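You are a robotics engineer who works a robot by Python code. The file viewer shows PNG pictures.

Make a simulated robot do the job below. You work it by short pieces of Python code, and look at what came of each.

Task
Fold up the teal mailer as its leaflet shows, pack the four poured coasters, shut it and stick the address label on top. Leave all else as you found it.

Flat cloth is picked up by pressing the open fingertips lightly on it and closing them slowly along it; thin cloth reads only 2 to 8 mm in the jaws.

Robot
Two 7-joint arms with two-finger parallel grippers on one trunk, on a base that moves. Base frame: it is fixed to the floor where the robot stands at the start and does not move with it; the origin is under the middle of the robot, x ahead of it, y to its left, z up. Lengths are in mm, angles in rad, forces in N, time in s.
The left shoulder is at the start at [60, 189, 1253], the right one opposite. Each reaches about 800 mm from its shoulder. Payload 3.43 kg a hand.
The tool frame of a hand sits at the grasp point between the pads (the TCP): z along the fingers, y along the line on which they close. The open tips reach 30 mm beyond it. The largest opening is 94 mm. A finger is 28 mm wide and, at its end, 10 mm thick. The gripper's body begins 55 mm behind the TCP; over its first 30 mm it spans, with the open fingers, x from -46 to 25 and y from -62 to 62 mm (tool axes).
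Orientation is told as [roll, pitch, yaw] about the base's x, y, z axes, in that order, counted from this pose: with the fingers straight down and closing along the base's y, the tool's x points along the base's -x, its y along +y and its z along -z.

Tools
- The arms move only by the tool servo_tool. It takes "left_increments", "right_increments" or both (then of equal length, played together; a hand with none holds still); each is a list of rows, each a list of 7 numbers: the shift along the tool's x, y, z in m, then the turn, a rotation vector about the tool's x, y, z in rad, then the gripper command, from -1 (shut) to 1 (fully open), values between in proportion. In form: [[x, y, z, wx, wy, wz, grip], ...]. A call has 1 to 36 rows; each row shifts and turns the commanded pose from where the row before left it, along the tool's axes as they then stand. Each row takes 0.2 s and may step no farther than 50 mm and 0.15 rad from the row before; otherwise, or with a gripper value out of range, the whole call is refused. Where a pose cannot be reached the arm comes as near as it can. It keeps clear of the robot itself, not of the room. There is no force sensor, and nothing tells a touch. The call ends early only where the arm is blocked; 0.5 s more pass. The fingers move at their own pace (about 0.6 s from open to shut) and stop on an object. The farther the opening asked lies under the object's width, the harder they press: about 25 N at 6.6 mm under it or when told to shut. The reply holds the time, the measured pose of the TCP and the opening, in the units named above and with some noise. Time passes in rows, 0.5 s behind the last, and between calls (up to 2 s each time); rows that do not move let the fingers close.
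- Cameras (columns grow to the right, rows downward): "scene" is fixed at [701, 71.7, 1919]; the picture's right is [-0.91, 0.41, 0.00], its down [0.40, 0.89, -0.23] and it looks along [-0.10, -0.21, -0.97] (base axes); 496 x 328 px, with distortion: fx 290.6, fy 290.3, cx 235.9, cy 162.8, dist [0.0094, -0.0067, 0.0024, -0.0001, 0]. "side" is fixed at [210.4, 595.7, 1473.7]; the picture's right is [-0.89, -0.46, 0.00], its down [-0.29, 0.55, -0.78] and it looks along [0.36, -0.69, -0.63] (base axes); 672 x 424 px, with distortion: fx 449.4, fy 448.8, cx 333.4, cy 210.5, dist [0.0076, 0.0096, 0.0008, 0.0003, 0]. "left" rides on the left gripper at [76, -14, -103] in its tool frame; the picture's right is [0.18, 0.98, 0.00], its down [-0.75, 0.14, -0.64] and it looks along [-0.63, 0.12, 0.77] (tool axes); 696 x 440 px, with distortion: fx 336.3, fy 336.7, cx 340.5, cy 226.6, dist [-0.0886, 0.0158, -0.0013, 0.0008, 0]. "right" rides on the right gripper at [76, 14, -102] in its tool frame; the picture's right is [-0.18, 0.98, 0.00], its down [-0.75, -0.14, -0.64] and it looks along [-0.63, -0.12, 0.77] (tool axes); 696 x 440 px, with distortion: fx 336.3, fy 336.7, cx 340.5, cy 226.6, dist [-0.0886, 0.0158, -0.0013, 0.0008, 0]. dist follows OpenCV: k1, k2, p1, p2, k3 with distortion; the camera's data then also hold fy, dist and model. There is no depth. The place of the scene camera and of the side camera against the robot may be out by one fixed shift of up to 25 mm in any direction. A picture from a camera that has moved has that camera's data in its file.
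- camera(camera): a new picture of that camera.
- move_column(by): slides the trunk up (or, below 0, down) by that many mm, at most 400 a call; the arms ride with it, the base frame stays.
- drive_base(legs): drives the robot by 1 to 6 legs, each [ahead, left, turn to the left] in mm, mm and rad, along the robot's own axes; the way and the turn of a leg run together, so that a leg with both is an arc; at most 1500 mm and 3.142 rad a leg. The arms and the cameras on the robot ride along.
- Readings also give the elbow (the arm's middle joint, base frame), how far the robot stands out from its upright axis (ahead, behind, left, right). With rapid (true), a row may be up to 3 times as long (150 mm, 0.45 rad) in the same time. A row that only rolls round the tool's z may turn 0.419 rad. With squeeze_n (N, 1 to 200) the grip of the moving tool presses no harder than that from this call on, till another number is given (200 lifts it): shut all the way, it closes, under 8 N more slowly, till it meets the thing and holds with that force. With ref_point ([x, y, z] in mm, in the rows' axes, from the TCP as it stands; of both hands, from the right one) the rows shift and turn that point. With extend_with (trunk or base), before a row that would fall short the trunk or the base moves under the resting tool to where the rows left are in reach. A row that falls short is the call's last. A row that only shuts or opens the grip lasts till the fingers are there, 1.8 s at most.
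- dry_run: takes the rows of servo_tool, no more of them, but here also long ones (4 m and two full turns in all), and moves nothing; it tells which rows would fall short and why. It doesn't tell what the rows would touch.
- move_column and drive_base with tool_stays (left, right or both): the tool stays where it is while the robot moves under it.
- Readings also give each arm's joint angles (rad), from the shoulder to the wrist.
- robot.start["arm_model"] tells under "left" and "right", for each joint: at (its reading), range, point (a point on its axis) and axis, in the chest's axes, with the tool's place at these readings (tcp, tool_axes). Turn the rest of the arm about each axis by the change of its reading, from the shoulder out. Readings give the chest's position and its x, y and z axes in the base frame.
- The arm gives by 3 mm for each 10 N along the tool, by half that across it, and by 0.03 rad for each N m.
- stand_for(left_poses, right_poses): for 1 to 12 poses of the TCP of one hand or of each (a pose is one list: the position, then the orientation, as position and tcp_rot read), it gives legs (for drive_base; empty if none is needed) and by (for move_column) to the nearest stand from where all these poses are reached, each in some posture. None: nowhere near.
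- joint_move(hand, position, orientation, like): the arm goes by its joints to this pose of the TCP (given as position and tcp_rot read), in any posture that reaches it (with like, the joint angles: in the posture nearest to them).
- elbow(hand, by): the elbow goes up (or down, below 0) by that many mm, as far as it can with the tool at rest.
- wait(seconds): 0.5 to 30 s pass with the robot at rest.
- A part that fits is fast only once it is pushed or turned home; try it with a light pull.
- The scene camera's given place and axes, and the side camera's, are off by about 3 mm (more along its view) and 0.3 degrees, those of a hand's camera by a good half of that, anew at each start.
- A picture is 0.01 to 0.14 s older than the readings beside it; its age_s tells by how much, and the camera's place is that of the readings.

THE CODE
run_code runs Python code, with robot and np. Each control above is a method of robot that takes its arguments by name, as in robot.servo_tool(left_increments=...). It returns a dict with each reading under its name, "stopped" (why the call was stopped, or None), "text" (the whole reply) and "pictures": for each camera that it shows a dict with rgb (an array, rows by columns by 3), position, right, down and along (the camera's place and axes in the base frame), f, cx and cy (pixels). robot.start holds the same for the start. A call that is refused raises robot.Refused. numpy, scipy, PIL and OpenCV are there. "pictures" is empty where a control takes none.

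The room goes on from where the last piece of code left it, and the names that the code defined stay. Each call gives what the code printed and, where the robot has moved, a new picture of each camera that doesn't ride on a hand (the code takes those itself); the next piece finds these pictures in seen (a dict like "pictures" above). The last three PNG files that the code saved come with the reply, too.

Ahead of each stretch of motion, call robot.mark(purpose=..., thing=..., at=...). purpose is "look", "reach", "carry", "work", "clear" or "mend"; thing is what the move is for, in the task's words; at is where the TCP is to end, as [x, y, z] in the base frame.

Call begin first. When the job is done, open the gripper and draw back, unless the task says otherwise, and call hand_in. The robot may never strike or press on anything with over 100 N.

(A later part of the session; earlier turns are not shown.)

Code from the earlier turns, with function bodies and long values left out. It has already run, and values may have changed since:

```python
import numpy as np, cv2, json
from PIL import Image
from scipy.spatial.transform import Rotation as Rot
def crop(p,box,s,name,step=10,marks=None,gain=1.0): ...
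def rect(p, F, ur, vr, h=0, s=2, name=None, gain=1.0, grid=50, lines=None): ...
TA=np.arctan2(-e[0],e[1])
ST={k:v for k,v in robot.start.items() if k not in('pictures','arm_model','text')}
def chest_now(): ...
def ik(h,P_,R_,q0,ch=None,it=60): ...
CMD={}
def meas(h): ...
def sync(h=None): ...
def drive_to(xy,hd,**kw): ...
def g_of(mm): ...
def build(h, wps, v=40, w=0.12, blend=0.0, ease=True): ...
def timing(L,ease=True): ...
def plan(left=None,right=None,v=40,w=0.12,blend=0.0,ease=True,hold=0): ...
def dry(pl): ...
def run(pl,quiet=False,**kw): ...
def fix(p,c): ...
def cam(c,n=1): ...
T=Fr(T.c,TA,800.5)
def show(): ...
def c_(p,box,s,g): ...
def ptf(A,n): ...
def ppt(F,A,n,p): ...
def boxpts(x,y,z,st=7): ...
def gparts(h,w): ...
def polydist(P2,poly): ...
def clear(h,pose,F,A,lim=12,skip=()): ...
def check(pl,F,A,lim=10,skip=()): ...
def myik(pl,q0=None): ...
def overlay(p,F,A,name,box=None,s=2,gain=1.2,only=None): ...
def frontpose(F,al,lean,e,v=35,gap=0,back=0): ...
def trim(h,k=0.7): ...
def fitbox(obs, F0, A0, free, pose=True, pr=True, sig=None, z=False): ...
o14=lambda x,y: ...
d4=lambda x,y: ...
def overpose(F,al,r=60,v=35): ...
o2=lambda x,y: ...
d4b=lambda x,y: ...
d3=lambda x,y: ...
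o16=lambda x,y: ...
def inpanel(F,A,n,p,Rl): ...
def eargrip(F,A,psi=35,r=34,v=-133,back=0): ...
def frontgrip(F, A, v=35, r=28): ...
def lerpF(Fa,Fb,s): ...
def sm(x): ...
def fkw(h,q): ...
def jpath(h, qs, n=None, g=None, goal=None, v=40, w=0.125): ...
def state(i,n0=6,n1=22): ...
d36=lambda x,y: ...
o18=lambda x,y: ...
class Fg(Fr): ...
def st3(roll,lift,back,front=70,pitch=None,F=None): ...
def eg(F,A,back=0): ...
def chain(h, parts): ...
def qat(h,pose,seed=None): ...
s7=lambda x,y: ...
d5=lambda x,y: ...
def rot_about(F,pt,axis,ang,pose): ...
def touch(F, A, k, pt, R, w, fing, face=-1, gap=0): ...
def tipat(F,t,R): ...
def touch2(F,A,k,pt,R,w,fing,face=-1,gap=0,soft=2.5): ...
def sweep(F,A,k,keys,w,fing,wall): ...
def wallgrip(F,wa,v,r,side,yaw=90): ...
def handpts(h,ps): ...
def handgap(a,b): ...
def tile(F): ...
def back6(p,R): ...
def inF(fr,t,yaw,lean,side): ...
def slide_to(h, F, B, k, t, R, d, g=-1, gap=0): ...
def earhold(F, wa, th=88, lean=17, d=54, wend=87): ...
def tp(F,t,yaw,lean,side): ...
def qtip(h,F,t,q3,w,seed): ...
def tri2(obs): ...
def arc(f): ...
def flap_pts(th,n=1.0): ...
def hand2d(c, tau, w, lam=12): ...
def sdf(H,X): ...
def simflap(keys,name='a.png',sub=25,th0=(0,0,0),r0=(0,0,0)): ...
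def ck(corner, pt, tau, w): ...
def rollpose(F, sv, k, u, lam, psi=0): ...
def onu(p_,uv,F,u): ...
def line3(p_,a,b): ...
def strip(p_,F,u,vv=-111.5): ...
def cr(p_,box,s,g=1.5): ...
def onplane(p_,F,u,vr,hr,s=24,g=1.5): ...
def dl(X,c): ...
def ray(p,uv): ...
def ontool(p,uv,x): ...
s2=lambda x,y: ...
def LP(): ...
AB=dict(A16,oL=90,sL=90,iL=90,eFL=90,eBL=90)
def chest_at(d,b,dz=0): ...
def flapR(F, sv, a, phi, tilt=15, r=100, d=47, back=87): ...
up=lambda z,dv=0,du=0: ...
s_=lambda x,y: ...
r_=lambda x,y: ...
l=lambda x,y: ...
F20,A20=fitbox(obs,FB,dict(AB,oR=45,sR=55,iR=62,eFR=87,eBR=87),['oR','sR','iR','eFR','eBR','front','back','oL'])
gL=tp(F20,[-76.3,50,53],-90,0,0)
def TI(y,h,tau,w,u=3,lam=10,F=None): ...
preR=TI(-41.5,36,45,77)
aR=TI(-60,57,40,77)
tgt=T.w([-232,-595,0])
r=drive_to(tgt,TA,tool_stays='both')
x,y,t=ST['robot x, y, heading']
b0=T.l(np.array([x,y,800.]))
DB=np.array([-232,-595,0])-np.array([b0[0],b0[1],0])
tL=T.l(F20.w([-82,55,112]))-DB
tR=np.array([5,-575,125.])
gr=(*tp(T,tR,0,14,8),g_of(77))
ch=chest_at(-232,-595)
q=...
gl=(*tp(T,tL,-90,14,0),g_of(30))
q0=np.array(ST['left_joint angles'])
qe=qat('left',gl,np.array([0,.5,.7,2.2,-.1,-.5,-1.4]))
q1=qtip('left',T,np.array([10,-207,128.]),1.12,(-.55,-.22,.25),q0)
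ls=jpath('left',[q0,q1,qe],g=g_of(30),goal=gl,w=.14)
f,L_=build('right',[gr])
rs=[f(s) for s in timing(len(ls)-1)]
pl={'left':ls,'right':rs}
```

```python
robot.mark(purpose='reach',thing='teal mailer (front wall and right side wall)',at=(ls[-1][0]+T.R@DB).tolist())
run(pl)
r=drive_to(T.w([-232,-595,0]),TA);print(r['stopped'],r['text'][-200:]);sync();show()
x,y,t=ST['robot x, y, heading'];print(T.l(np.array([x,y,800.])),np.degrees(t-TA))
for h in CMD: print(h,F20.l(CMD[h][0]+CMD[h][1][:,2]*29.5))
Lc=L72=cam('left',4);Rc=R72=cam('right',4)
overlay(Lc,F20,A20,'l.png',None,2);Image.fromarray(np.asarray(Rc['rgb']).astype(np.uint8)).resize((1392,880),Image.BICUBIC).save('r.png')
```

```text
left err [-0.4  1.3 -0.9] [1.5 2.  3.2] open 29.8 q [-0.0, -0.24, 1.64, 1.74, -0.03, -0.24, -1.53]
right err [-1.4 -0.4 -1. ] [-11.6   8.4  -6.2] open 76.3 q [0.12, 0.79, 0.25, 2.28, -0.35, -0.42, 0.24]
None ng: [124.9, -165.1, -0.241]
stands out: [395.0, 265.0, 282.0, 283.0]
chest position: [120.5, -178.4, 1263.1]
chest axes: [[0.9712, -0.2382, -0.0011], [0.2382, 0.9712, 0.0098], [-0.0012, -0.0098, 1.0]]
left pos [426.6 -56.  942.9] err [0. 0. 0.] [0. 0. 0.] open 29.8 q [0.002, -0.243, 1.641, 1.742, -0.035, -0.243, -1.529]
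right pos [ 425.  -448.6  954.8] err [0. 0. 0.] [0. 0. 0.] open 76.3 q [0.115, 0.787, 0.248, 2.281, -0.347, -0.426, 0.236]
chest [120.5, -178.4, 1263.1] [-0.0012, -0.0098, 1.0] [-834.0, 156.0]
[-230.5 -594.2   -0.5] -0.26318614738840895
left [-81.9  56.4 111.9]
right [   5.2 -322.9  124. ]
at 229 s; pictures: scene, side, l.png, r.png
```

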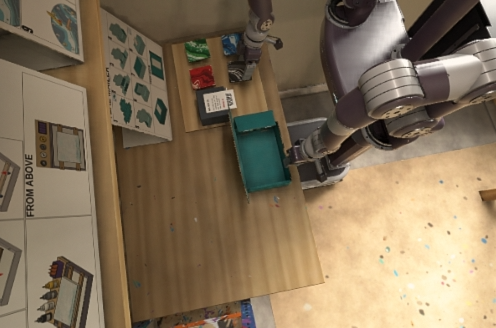

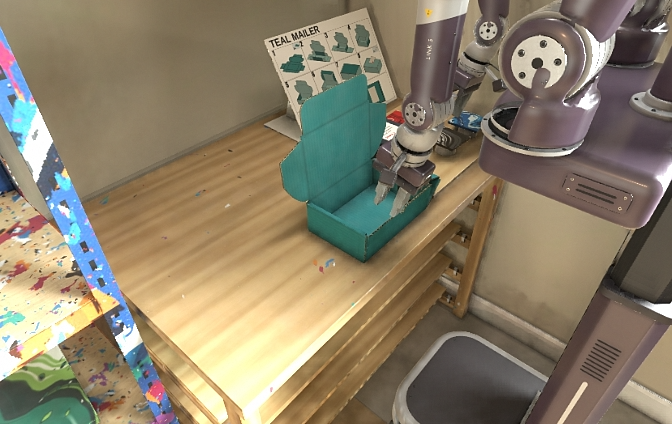

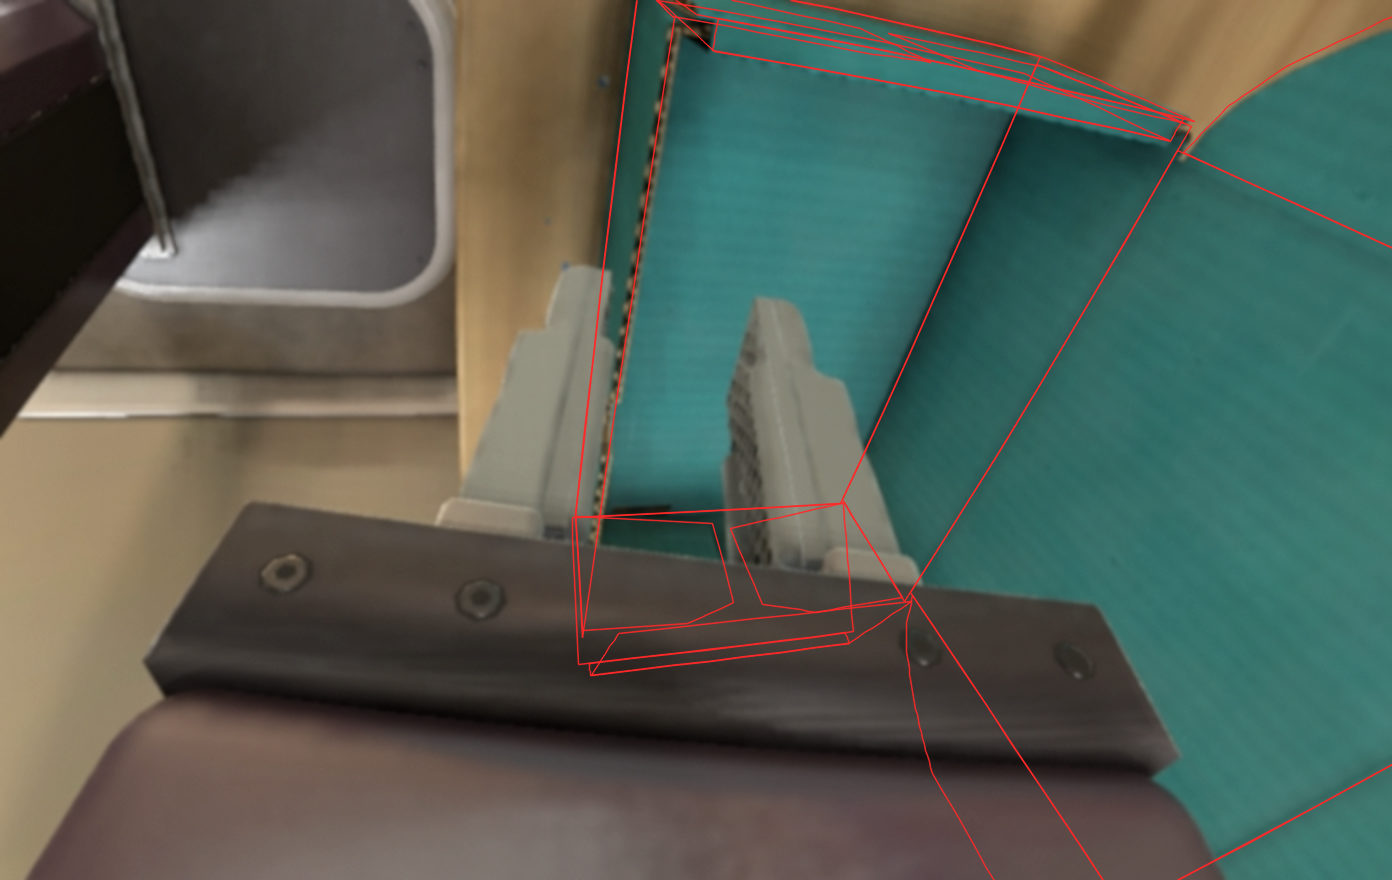

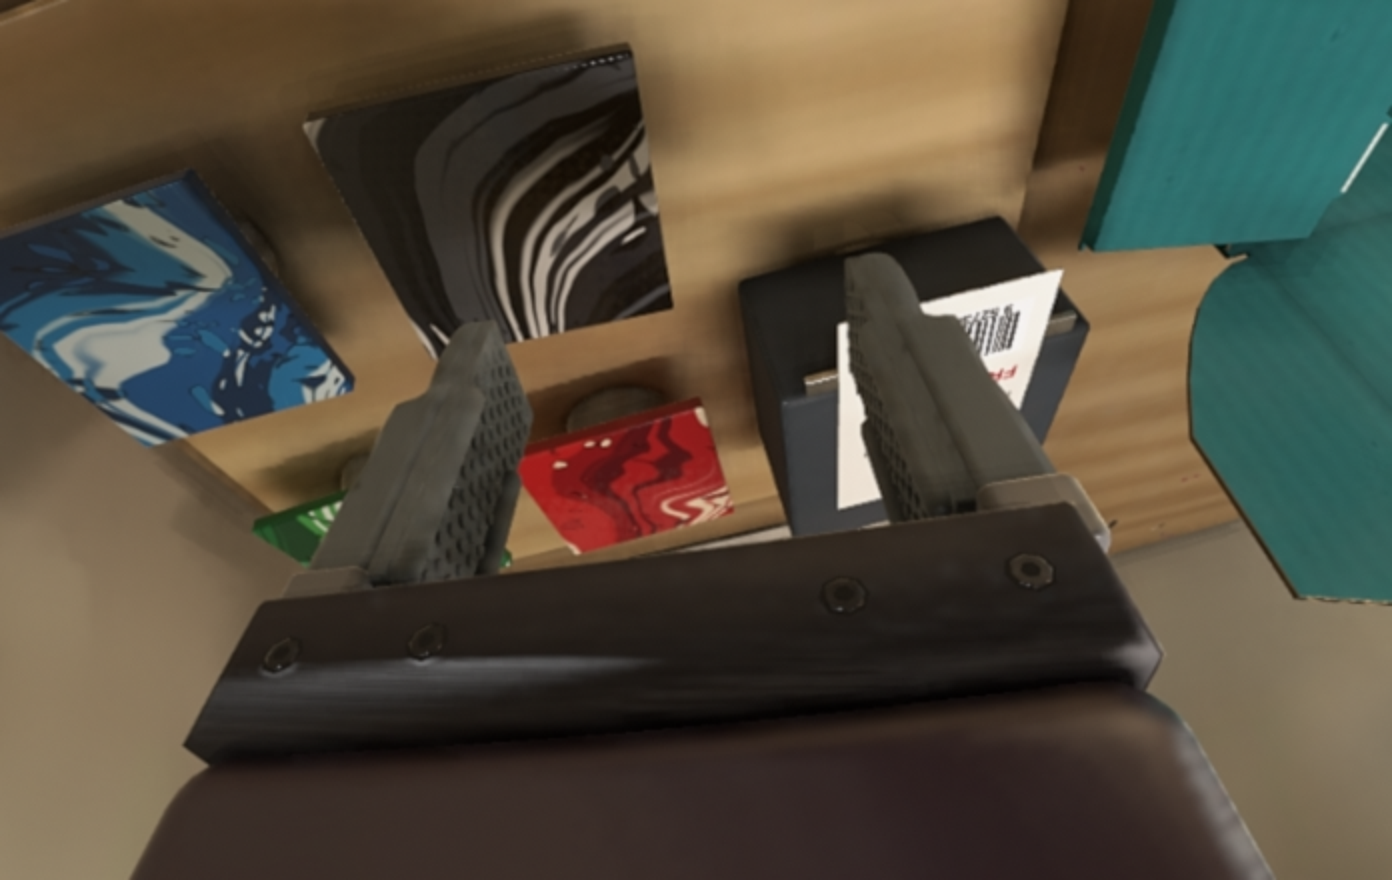

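```python
g1=tp(F20,[-80.9,52,53],-90,5,0);g2=rot_about(F20,[-76.3,0,-.9],[0,1,0],5.5,g1);print(F20.l(g2[0]+g2[1][:,2]*29.5),(F20.R.T@g2[1])[:,2])
mR=TI(-85,80,33,77,3,11)
rs=plan(right=[mR,(*aR,28),(*preR,14)],v=40,w=.13,blend=.5)['right'];print(len(rs))
ls=chain('left',[lambda:plan(left=[(*tp(F20,[-82.5,53,80],-90,7,0),g_of(28)),(*g1,g_of(22),16)],v=24,w=.1,blend=.4)['left'],lambda:[(*g1,-1),(*g1,-1)],lambda:plan(left=[(*g2,-1)],v=5,w=.04)['left']]);print(len(ls))
n=max(len(ls),len(rs));ls+=[ls[-1]]*(n-len(ls));rs+=[rs[-1]]*(n-len(rs));pl={'left':ls,'right':rs}
dry(pl);myik(pl);check({'left':ls[:5],'right':rs},F20,A20,lim=6);print(min(handgap(a,b) for a,b in zip(ls,rs)))
```

```text
[-75.7  52.   53.2] [-0.  0. -1.]
8
11
11 rows; dry: every row is in reach
left min [-0.02, -0.18, 1.38, 1.42, -0.24, -0.21, -1.53] max [-0.0, 0.31, 1.63, 1.7, -0.03, -0.04, -1.3] end [-0.01, 0.31, 1.38, 1.5, -0.24, -0.04, -1.3] maxstep 0.11 bad []
right min [-0.1, 0.81, 0.18, 2.01, -1.0, -0.92, 0.37] max [0.08, 1.24, 0.23, 2.28, -0.45, -0.45, 1.04] end [-0.1, 1.24, 0.19, 2.01, -1.0, -0.92, 1.04] maxstep 0.22 bad []
right 5 {'f-/oR': 5.5, 'f-/sR': 5.4}
right 6 {'f-/oR': 4.9, 'f-/sR': 5.4}
right 7 {'f-/oR': 5.0}
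right 8 {'f-/oR': 5.0}
right 9 {'f-/oR': 5.0}
right 10 {'f-/oR': 5.0}
110.4
at 229 s; pictures: scene, side
```

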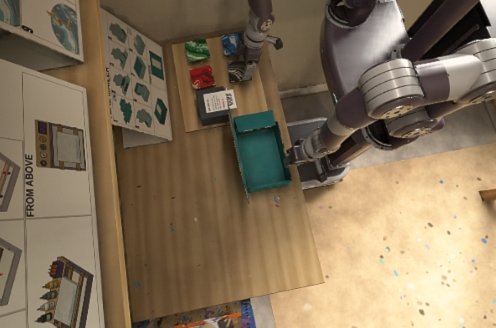

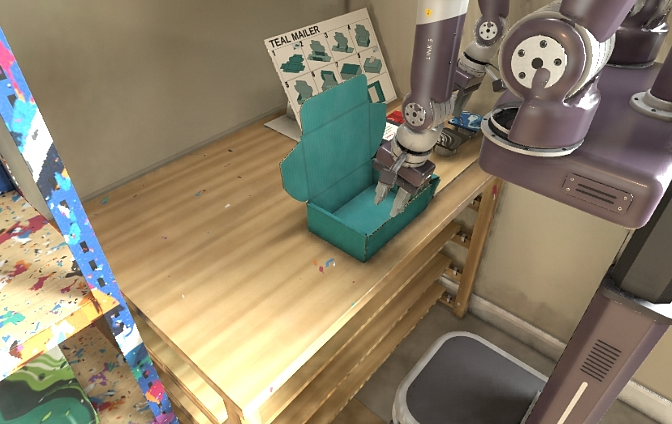

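```python
robot.mark(purpose='mend',thing='right side wall of the teal mailer (take it again; left hand holds the front wall)',at=rs[-1][0].tolist())
run(pl,squeeze_n=200)
Lc=L73=cam('left',4);Rc=R73=cam('right',4);S=S73=cam('side',6);B=dict(A20,front=90)
overlay(Lc,F20,B,'l.png',None,2);overlay(Rc,F20,B,'r.png',None,2,only=['oR','sR','iR','back','floor']);overlay(S,F20,B,'s.png',(270,60,460,280),5);
```

```text
left err [-0.9 -0.1  2.8] [-3.8 -2.9 -2.4] open 2.4 q [-0.02, 0.33, 1.3, 1.58, -0.2, -0.07, -1.35]
right err [ 2.  -1.4 -0.9] [-1.2 -5.9  0. ] open 76.3 q [-0.09, 1.21, 0.23, 1.99, -1.01, -0.92, 1.04]
at 232 s; pictures: scene, side, l.png, r.png, s.png
```

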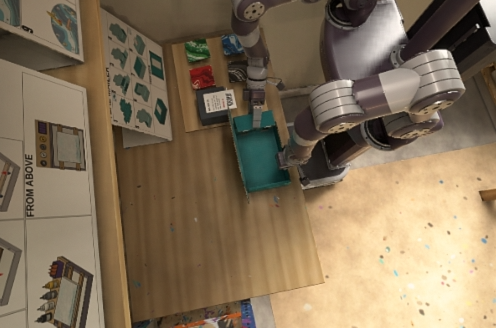

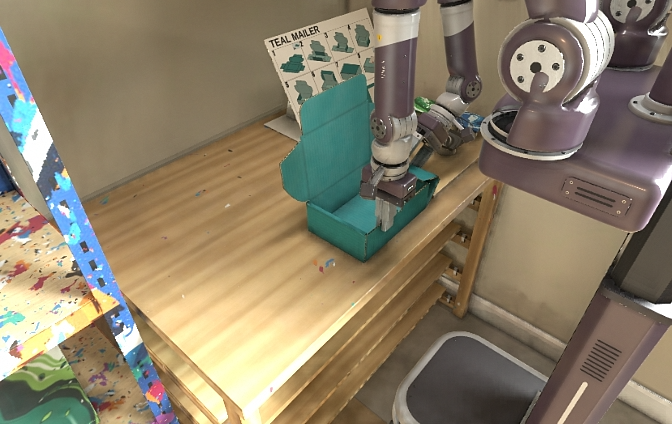

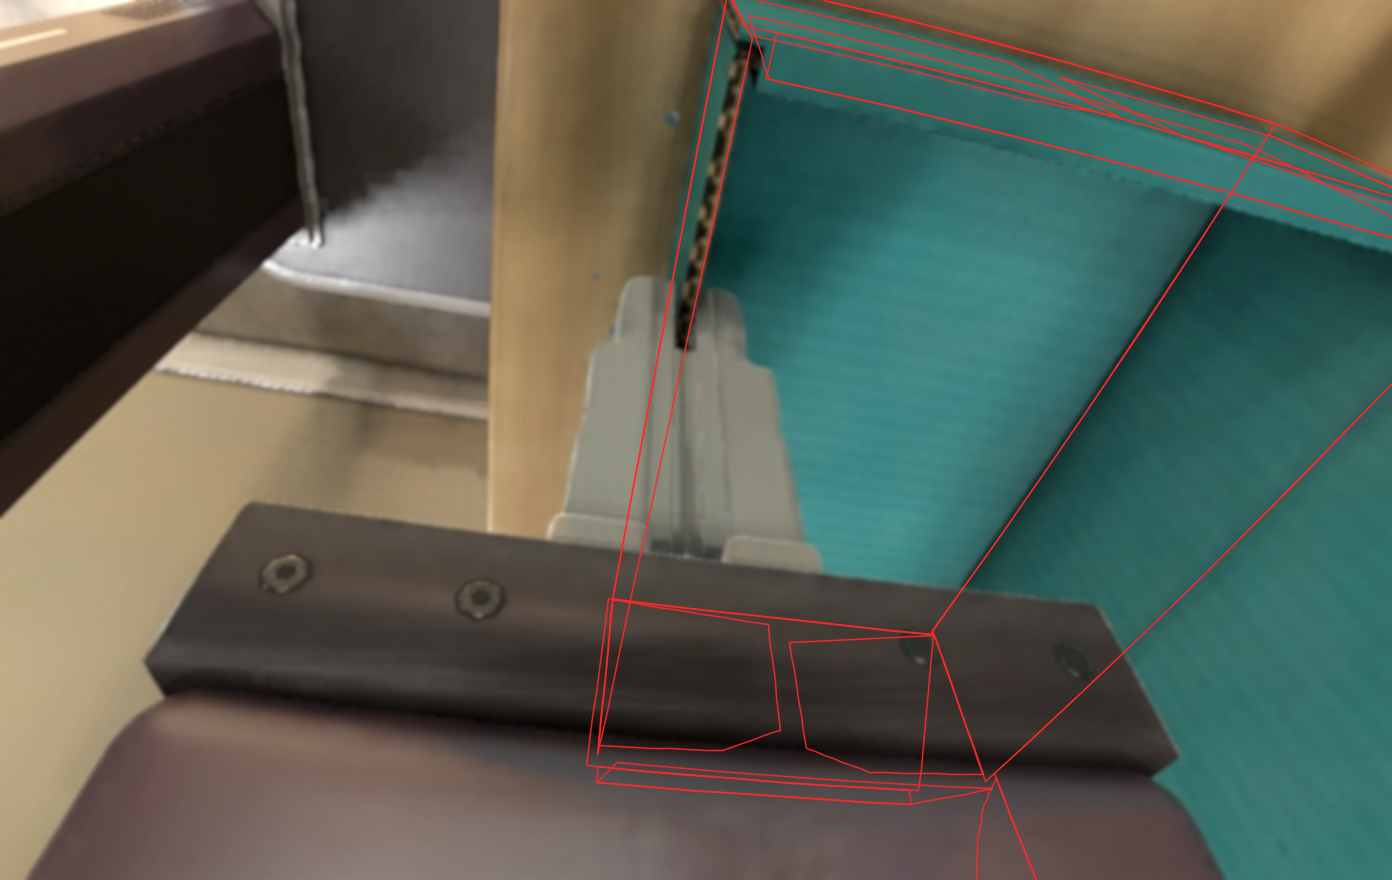

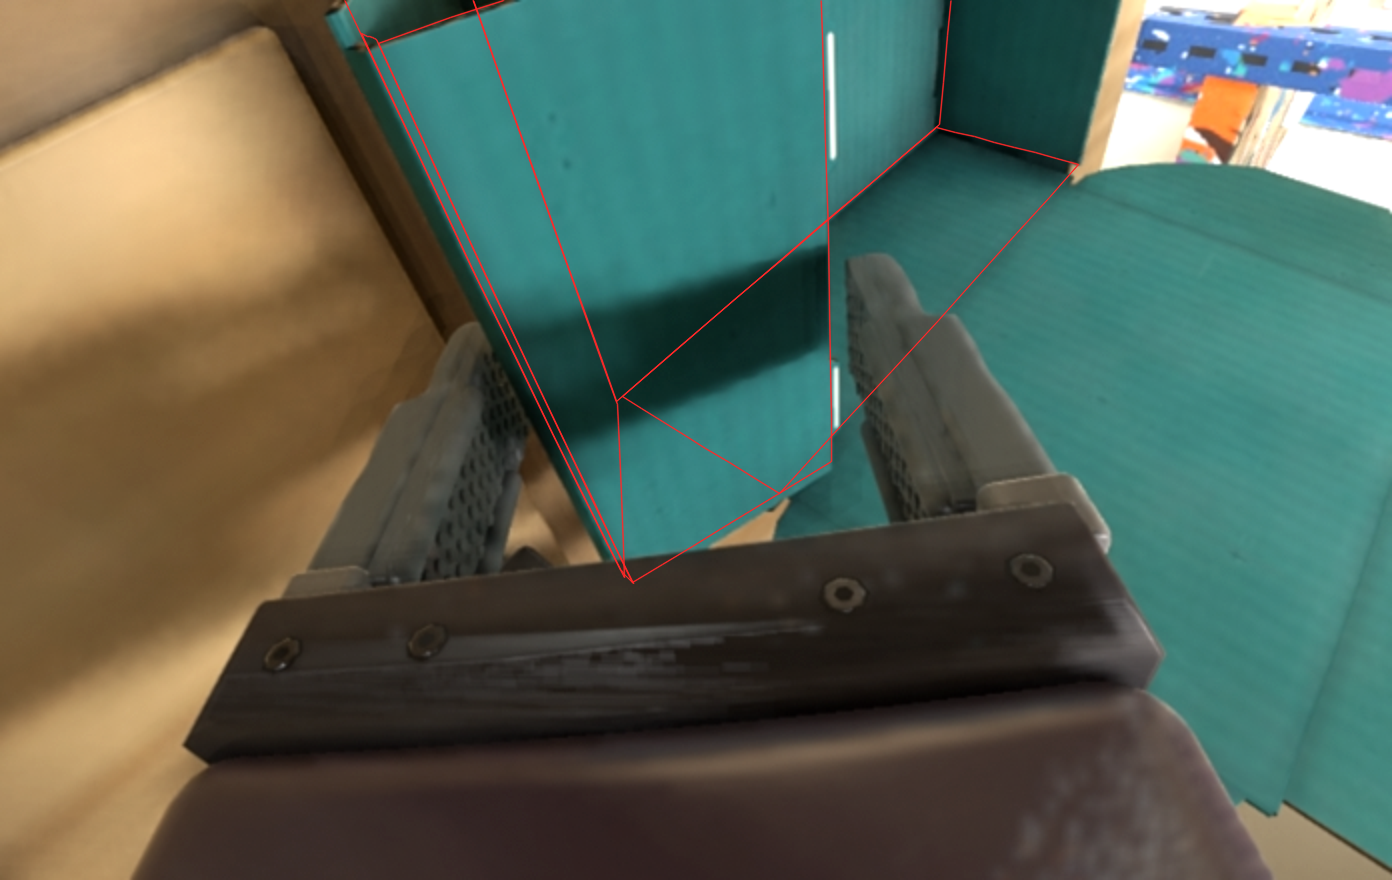

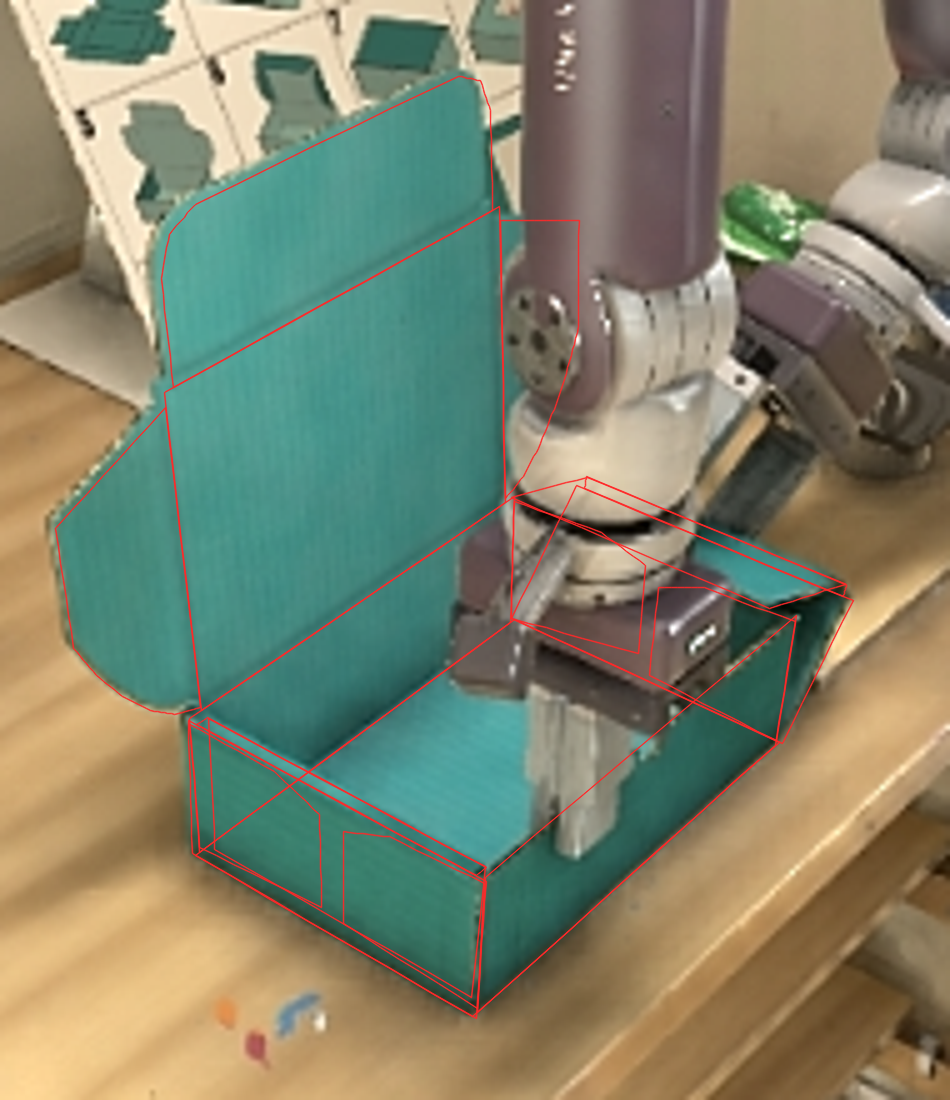

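```python
wps=[(*TI(-37.5,39.5,45,74),10),(*TI(-28.4,46,45,66),12),(*TI(-15.2,52,45,56),12),(*TI(-1.8,54,45,46),12),(*TI(-1.5,50,40,33),6),(*TI(-1.5,48.5,30,25),6),(*TI(-1,49.5,22,17.5),6)]
pl=plan(right=wps,v=10,w=.09,blend=.25);e=pl['right'][-1];pl['right']+=[(e[0],e[1],-1)];dry(pl);myik(pl)
print(handgap((*CMD['left'],-1),rollpose(F20,-1,(7,16,-10,41),3,12)))
robot.mark(purpose='mend',thing='right side wall of the teal mailer (raise and roll over again)',at=e[0].tolist())
run(pl,squeeze_n=12)
Rc=R74=cam('right',6);B=dict(A20,front=90,oR=90,sR=80,iR=78)
overlay(Rc,F20,B,'r.png',None,2,gain=1.6,only=['oR','iR','back','floor']);S=cam('side',6);crop(S,(360,145,450,225),12,'s.png',gain=1.5)
crop(Rc,(280,120,420,260),7,'a.png',gain=1.6)
```

```text
10 rows; dry: every row is in reach
right min [-0.44, 1.08, 0.2, 2.01, -1.0, -0.93, 0.95] max [-0.11, 1.19, 0.23, 2.03, -0.51, -0.55, 1.08] end [-0.44, 1.08, 0.2, 2.03, -0.51, -0.55, 0.95] maxstep 0.09 bad []
24.6
left err [0.5 0.8 2.6] [0.1 0.3 1.6] open 2.4 q [-0.02, 0.31, 1.34, 1.55, -0.17, -0.05, -1.37]
right err [ 0.5 -2.2 -1.8] [-15.   -4.1  -0.4] open 17.6 q [-0.45, 1.07, 0.22, 2.02, -0.48, -0.55, 0.92]
at 236 s; pictures: scene, side, r.png, s.png, a.png
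```

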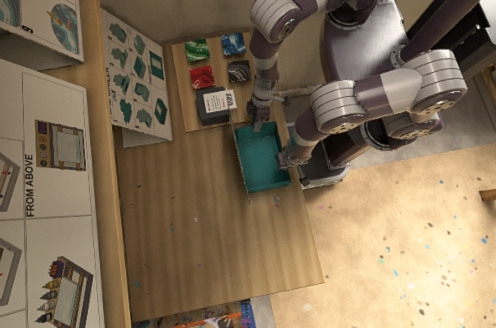

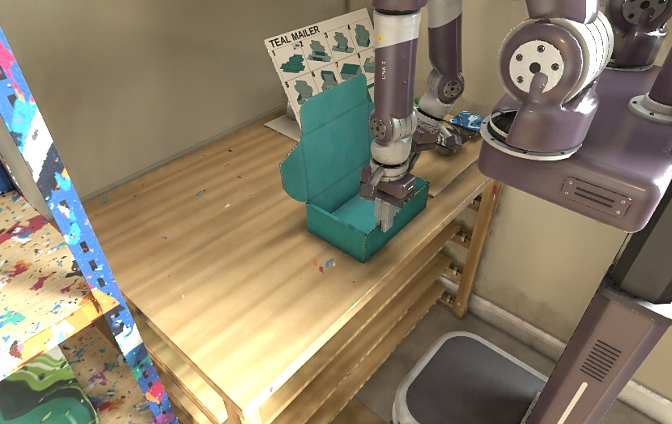

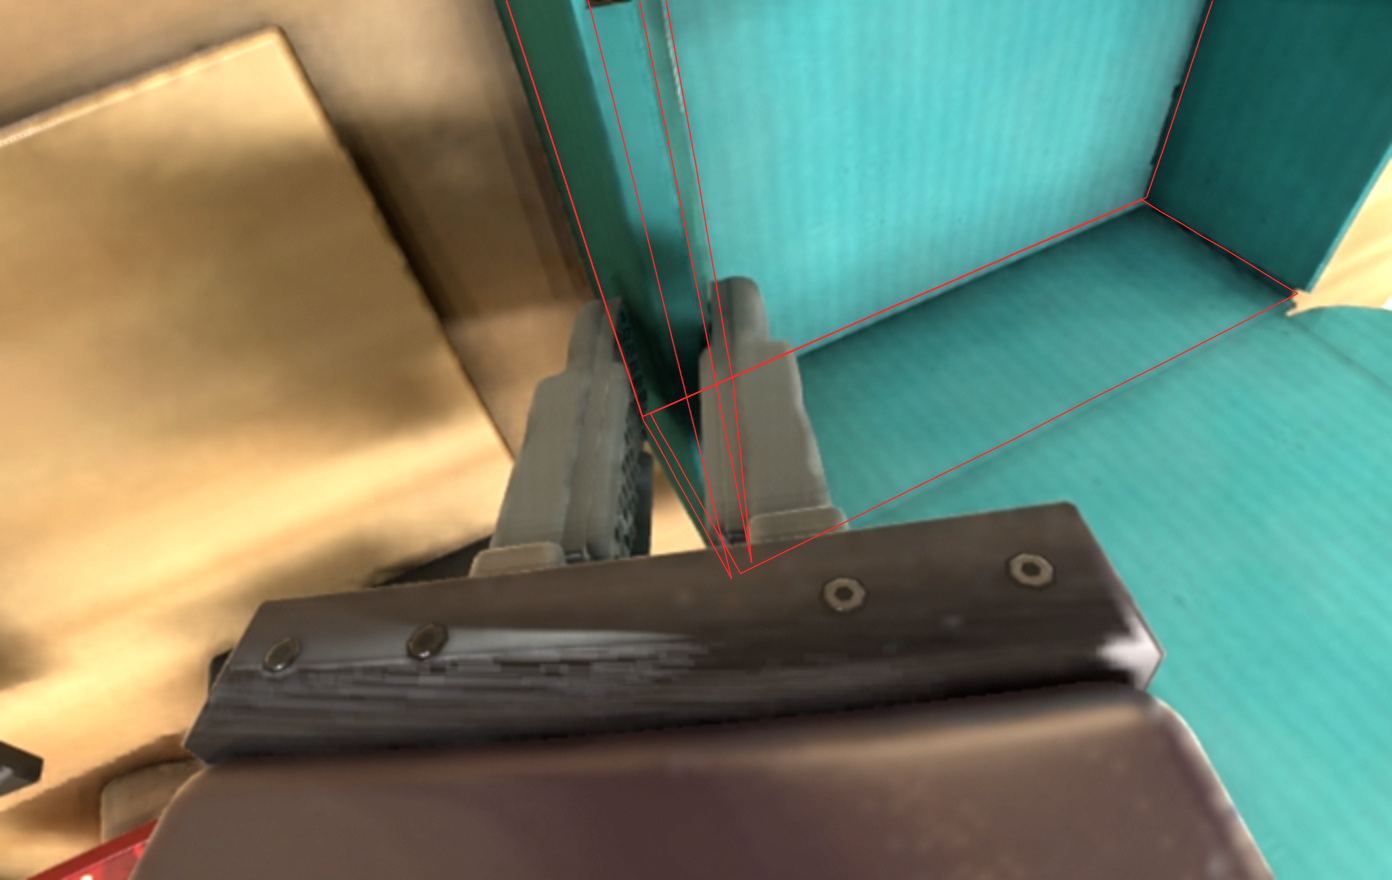

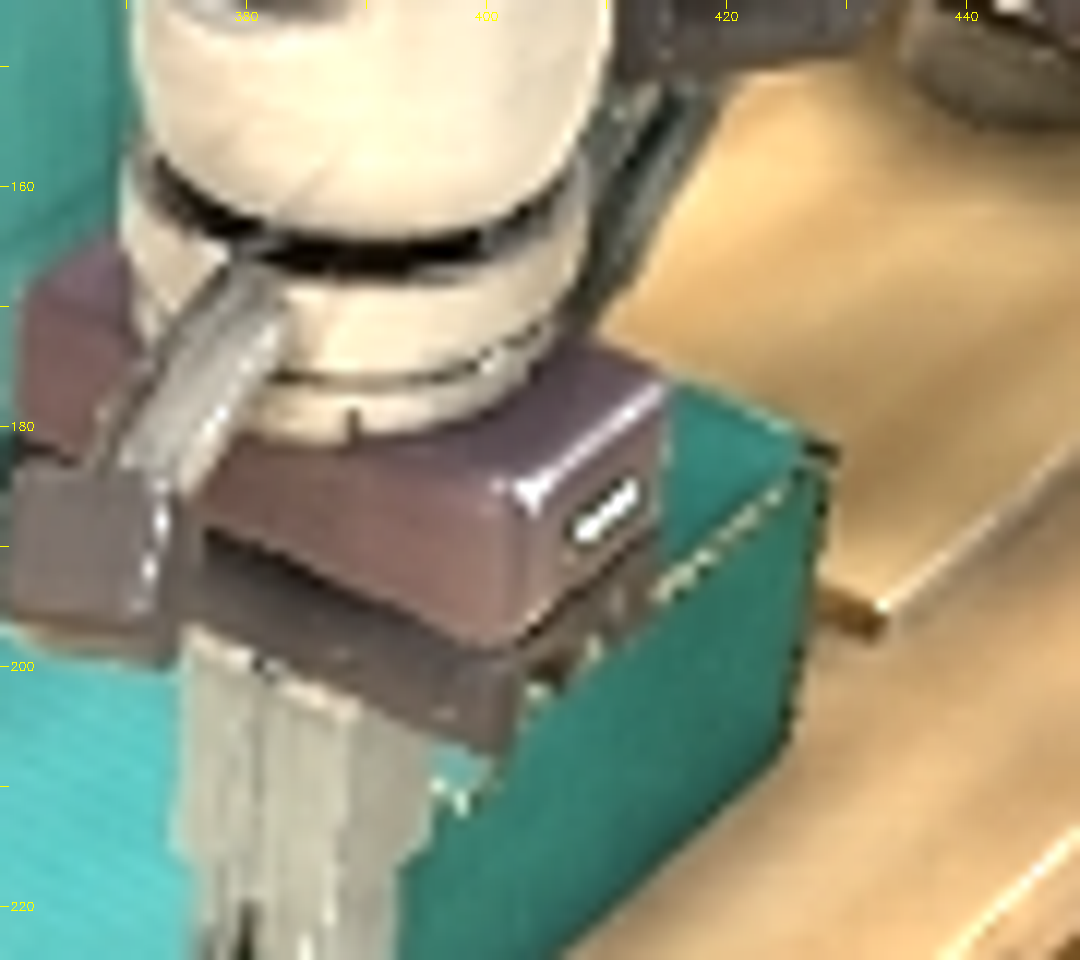

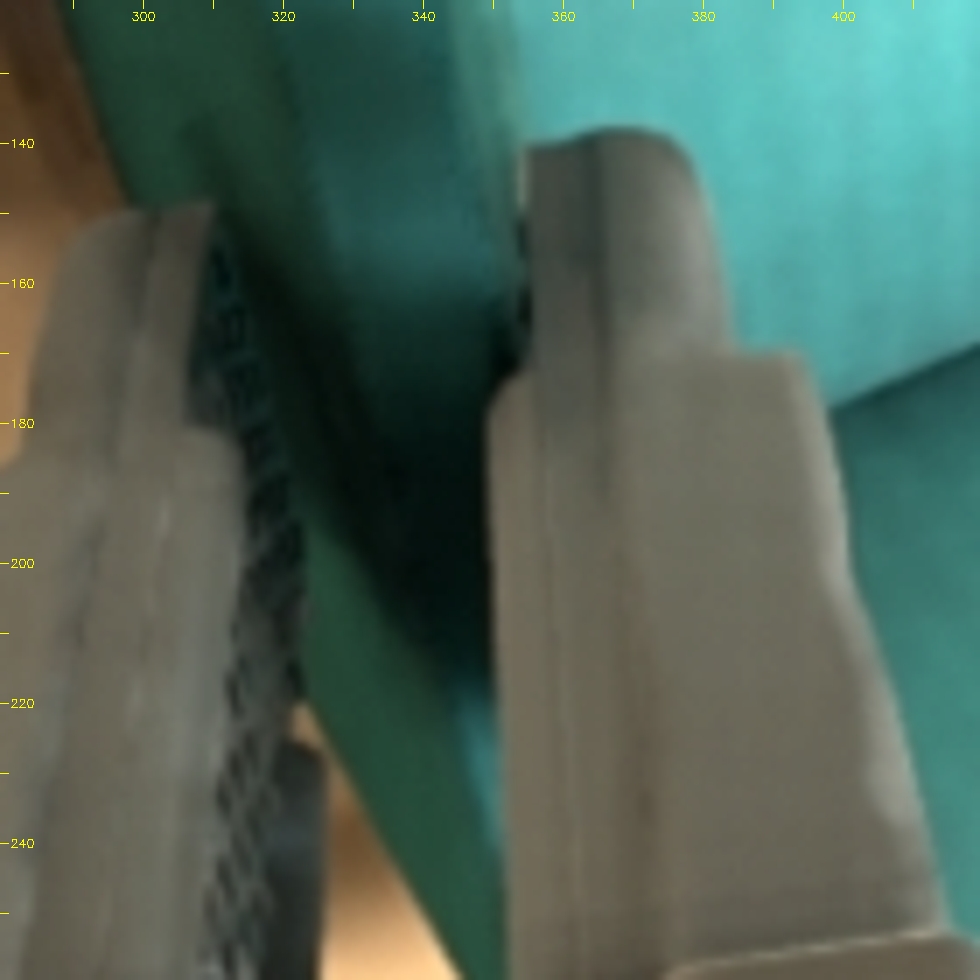

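```python
p_,R_=meas('right');w=ST['right_opening']
def yh(X): q=F20.l(X);return (round(q[0],1),round(q[1]+117,1),round(q[2],1))
for n,pt in dict(ledge=(13,w/2-2.4,4.5),ledgeroot=(13,w/2,4.5),tip=(13,w/2,29.5),otip=(13,-w/2,29.5)).items(): print(n,yh(p_+R_@np.array(pt)))
print('cam',yh(R74['position']))
crop(R74,(270,0,360,70),12,'a.png',gain=1.8)
Image.fromarray(np.clip(np.asarray(cam('scene',8)['rgb'],float)*1.6,0,255).astype(np.uint8)).crop((225,105,300,200)).resize((750,950),Image.BICUBIC).save('c.png')
```

```text
ledge (np.float64(-13.1), np.float64(1.7), np.float64(76.2))
ledgeroot (np.float64(-13.1), np.float64(4.0), np.float64(77.1))
tip (np.float64(-8.6), np.float64(12.9), np.float64(54.1))
otip (np.float64(-8.5), np.float64(-3.5), np.float64(47.8))
cam (np.float64(-96.5), np.float64(-23.1), np.float64(169.0))
at 236 s; pictures: a.png, c.png
```

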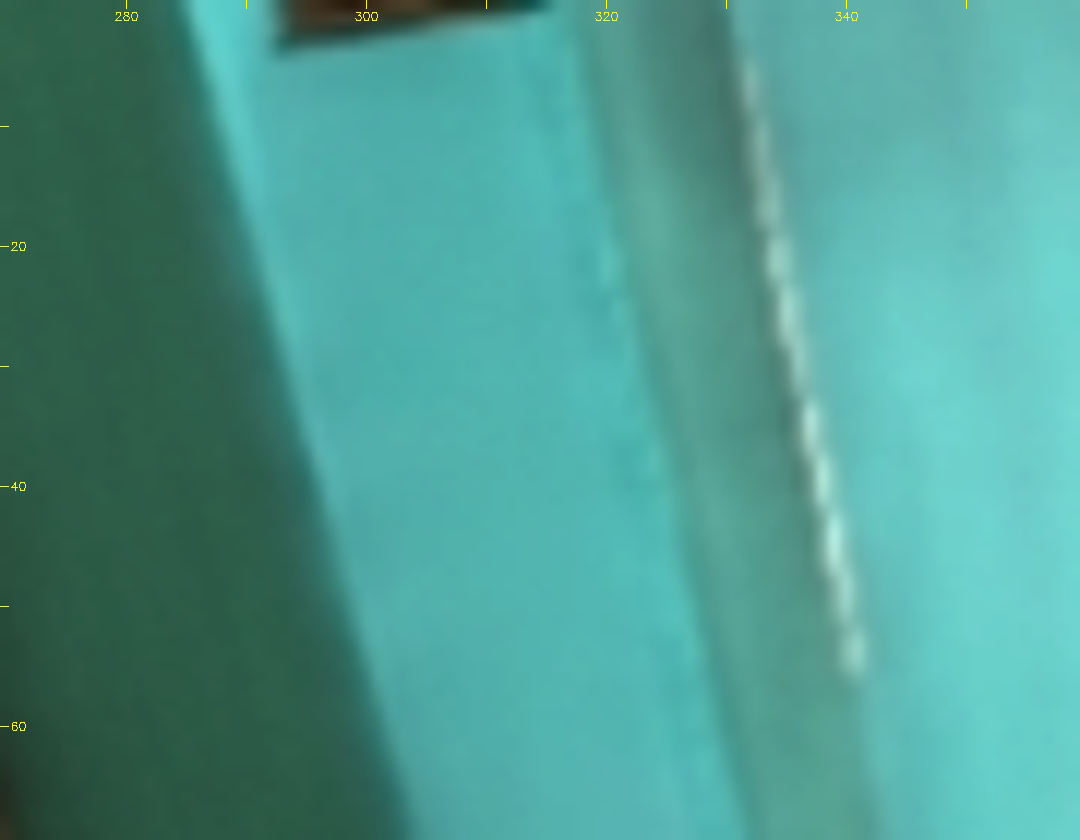

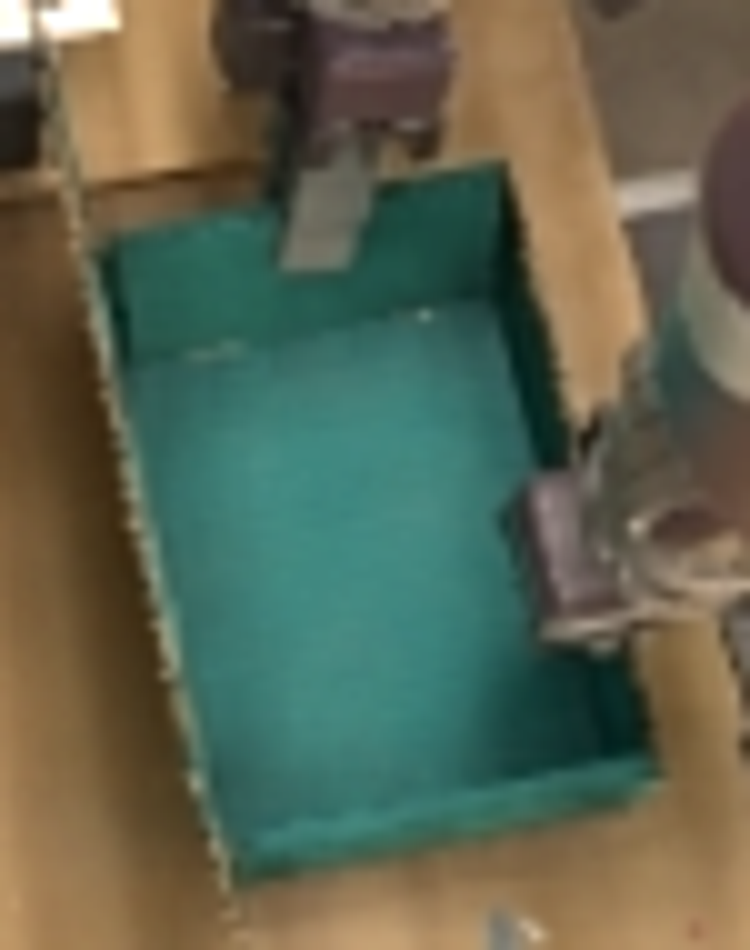

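```python
p0,R0=CMD['right'];g=(p0+F20.R@np.array([0,.5,-18.]),R0,-1)
robot.mark(purpose='work',thing='right side wall of the teal mailer (crease its top fold)',at=g[0].tolist())
run(plan(right=[g],v=5,w=.05),squeeze_n=16)
Rc=R75=cam('right',8);print('cam',yh(Rc['position']),ST['right_opening'])
a=rect(R74,F20,(-75,0),(-125,-70),0,10,None,gain=1.7,grid=10);b=rect(Rc,F20,(-75,0),(-125,-70),0,10,None,gain=1.7,grid=10);Image.fromarray(np.hstack([a,b])).save('b.png')
crop(Rc,(270,0,420,230),5,'a.png',gain=1.8);crop(cam('side',8),(405,165,445,200),22,'s.png',gain=1.5)
```

```text
left err [0.6 0.8 2.5] [-0.3 -5.8  3.6] open 2.4 q [-0.02, 0.32, 1.34, 1.54, -0.17, -0.05, -1.37]
right err [-1.9 -2.6 10.5] [-1.   1.1  2.6] open 18.8 q [-0.43, 1.1, 0.22, 1.99, -0.52, -0.55, 0.94]
cam (np.float64(-95.1), np.float64(-24.7), np.float64(163.4)) 18.8
at 238 s; pictures: scene, side, b.png, a.png, s.png
```

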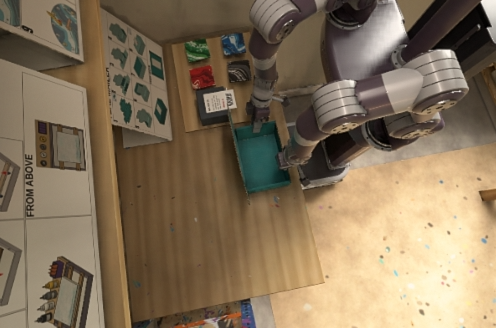

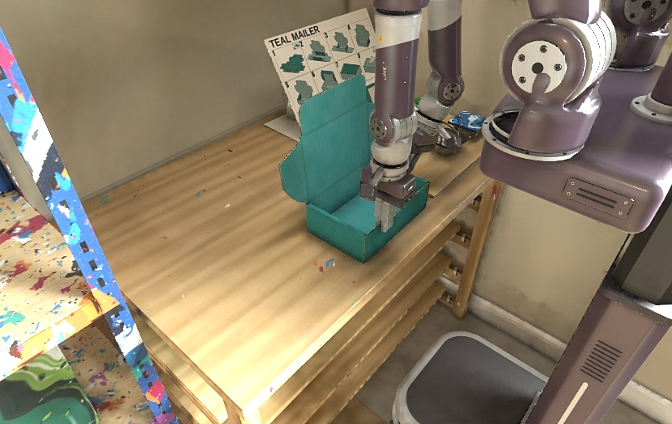

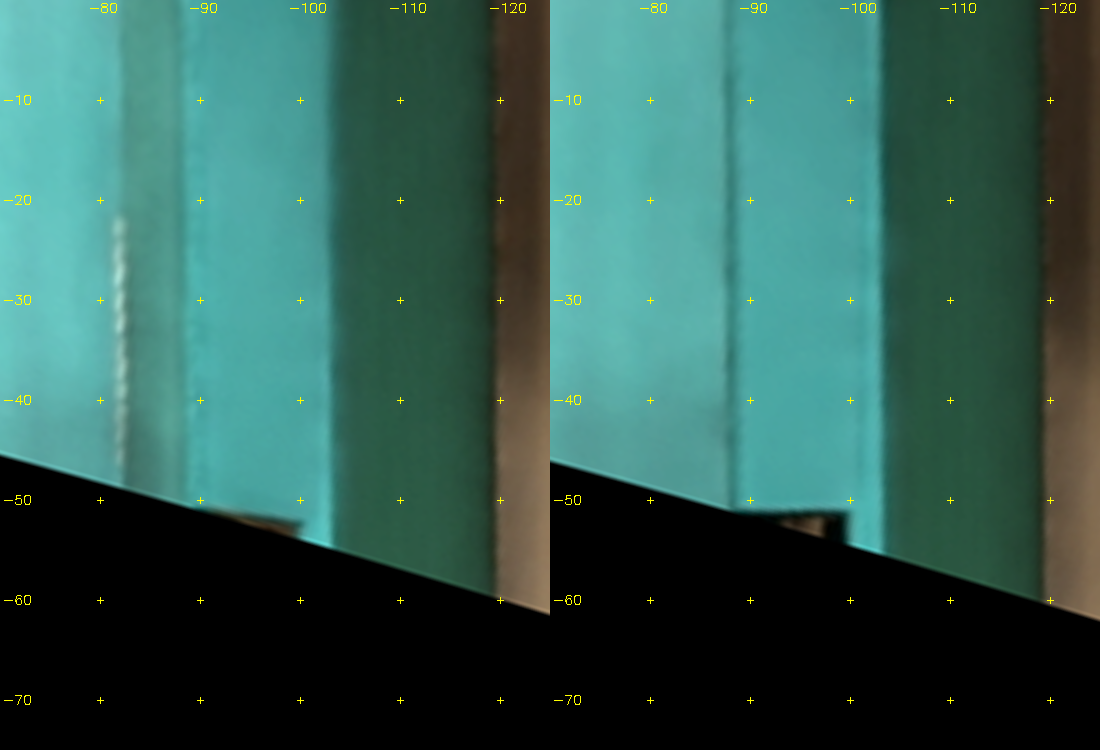

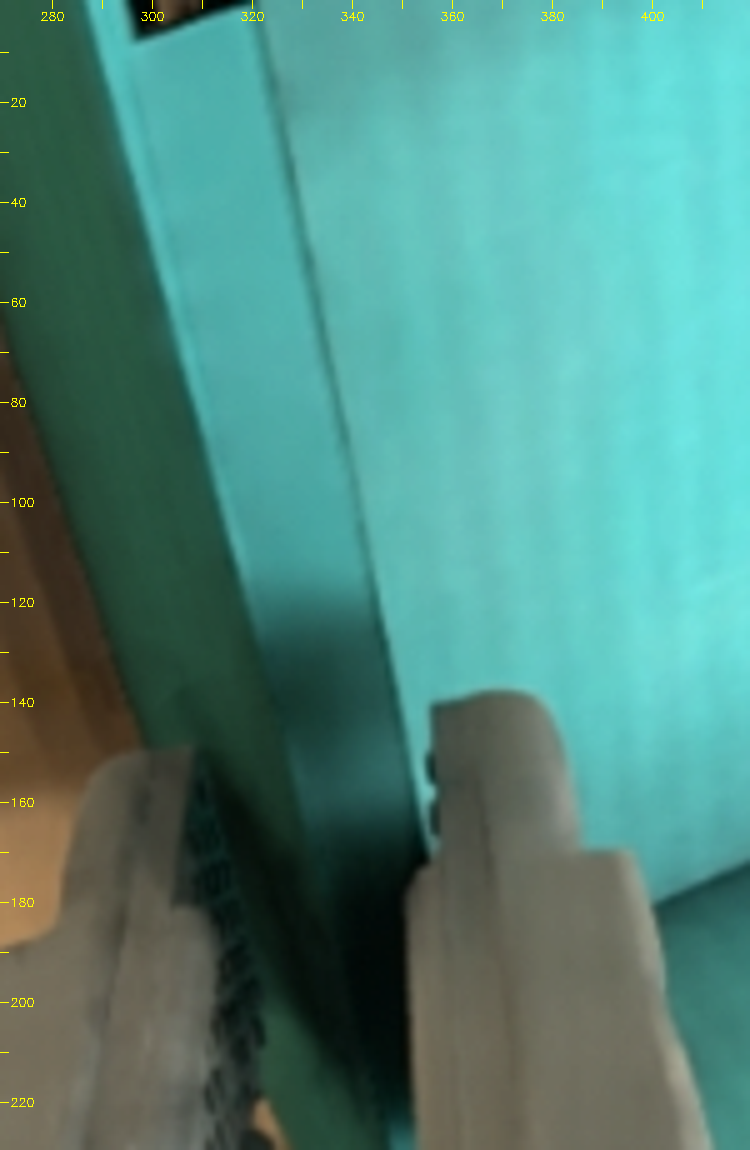

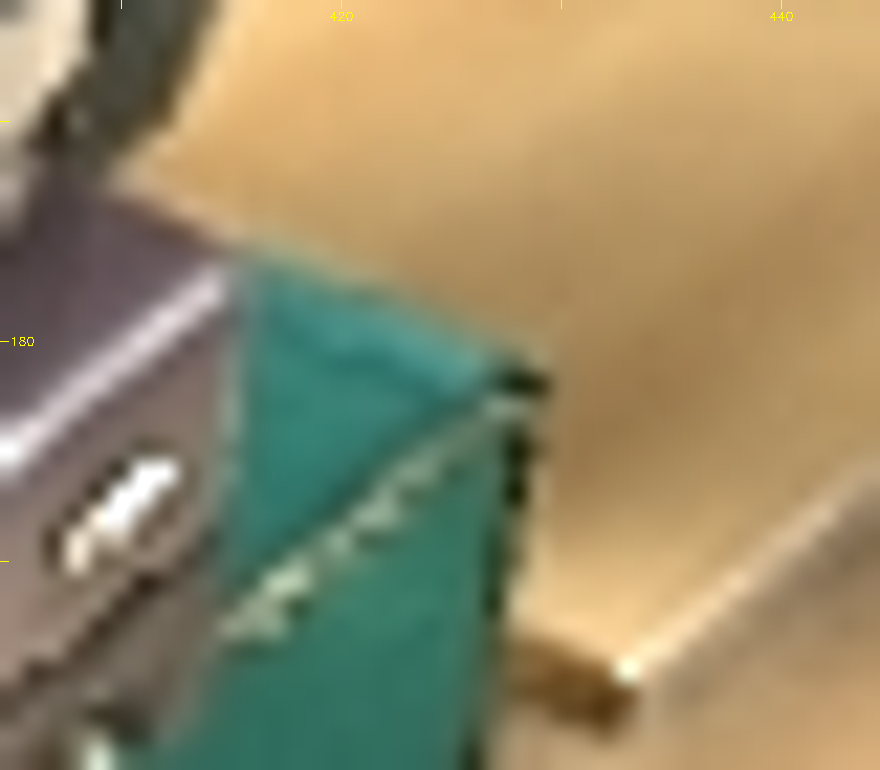

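```python
K=[(8,48,17,25),(10.5,42,7,31),(10,31,-3,36),(7.5,20,-8,40),(5.8,14,-10,41),(5.2,14.5,-7.5,37),(4.2,15.2,-5.2,30),(3,16,-3.2,23),(2,17,-1.5,16),(1.8,18,0,0),(2,19,1.2,0),(2,19,1.2,0)]
pl={'right':[rollpose(F20,-1,k,3,10+2*min(i/3,1)) for i,k in enumerate(K)]}
for a,b in zip([(*CMD['right'],0)]+pl['right'][:-1],pl['right']): assert Rot.from_matrix(a[1].T@b[1]).magnitude()<.185
f,L_=build('right',[(*P_[:2],P_[2]) for P_ in pl['right'][:5]],v=14,w=.13,blend=.3);print(L_)
pl['right']=[f(s) for s in np.arange(1,7)/6]+pl['right'][5:]
dry(pl);myik(pl);check(pl,F20,dict(AB,front=90),lim=5,skip=('oR','sR','iR','eFR','eBR'))
robot.mark(purpose='work',thing='right side wall of the teal mailer (press the inner wall out against the ears)',at=pl['right'][-1][0].tolist())
run(pl,squeeze_n=200)
Rc=R76=cam('right',8);print(F20.l(Rc['position']))
crop(Rc,(230,0,420,230),5,'a.png',gain=2.0)
rect(Rc,F20,(-70,30),(-150,-90),0,8,'b.png',gain=2.2,grid=10);
```

```text
4.965039466165034
13 rows; dry: every row is in reach
right min [-0.78, 1.07, -0.16, 1.91, -0.42, -0.47, -0.83] max [-0.49, 1.37, 0.21, 1.98, 1.57, -0.21, 0.91] end [-0.67, 1.23, 0.04, 1.95, 0.45, -0.27, 0.21] maxstep 0.56 bad []
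left err [-1.4  0.5  1.8] [0.5 2.2 0.6] open 2.4 q [-0.02, 0.32, 1.32, 1.56, -0.18, -0.06, -1.36]
right err [-0.5 -1.7 -2.6] [-11.7   3.1   3.7] open 13.2 q [-0.67, 1.18, 0.14, 1.89, 0.5, -0.27, 0.16]
[-100.  -101.9  132.9]
at 240 s; pictures: scene, side, a.png, b.png
```

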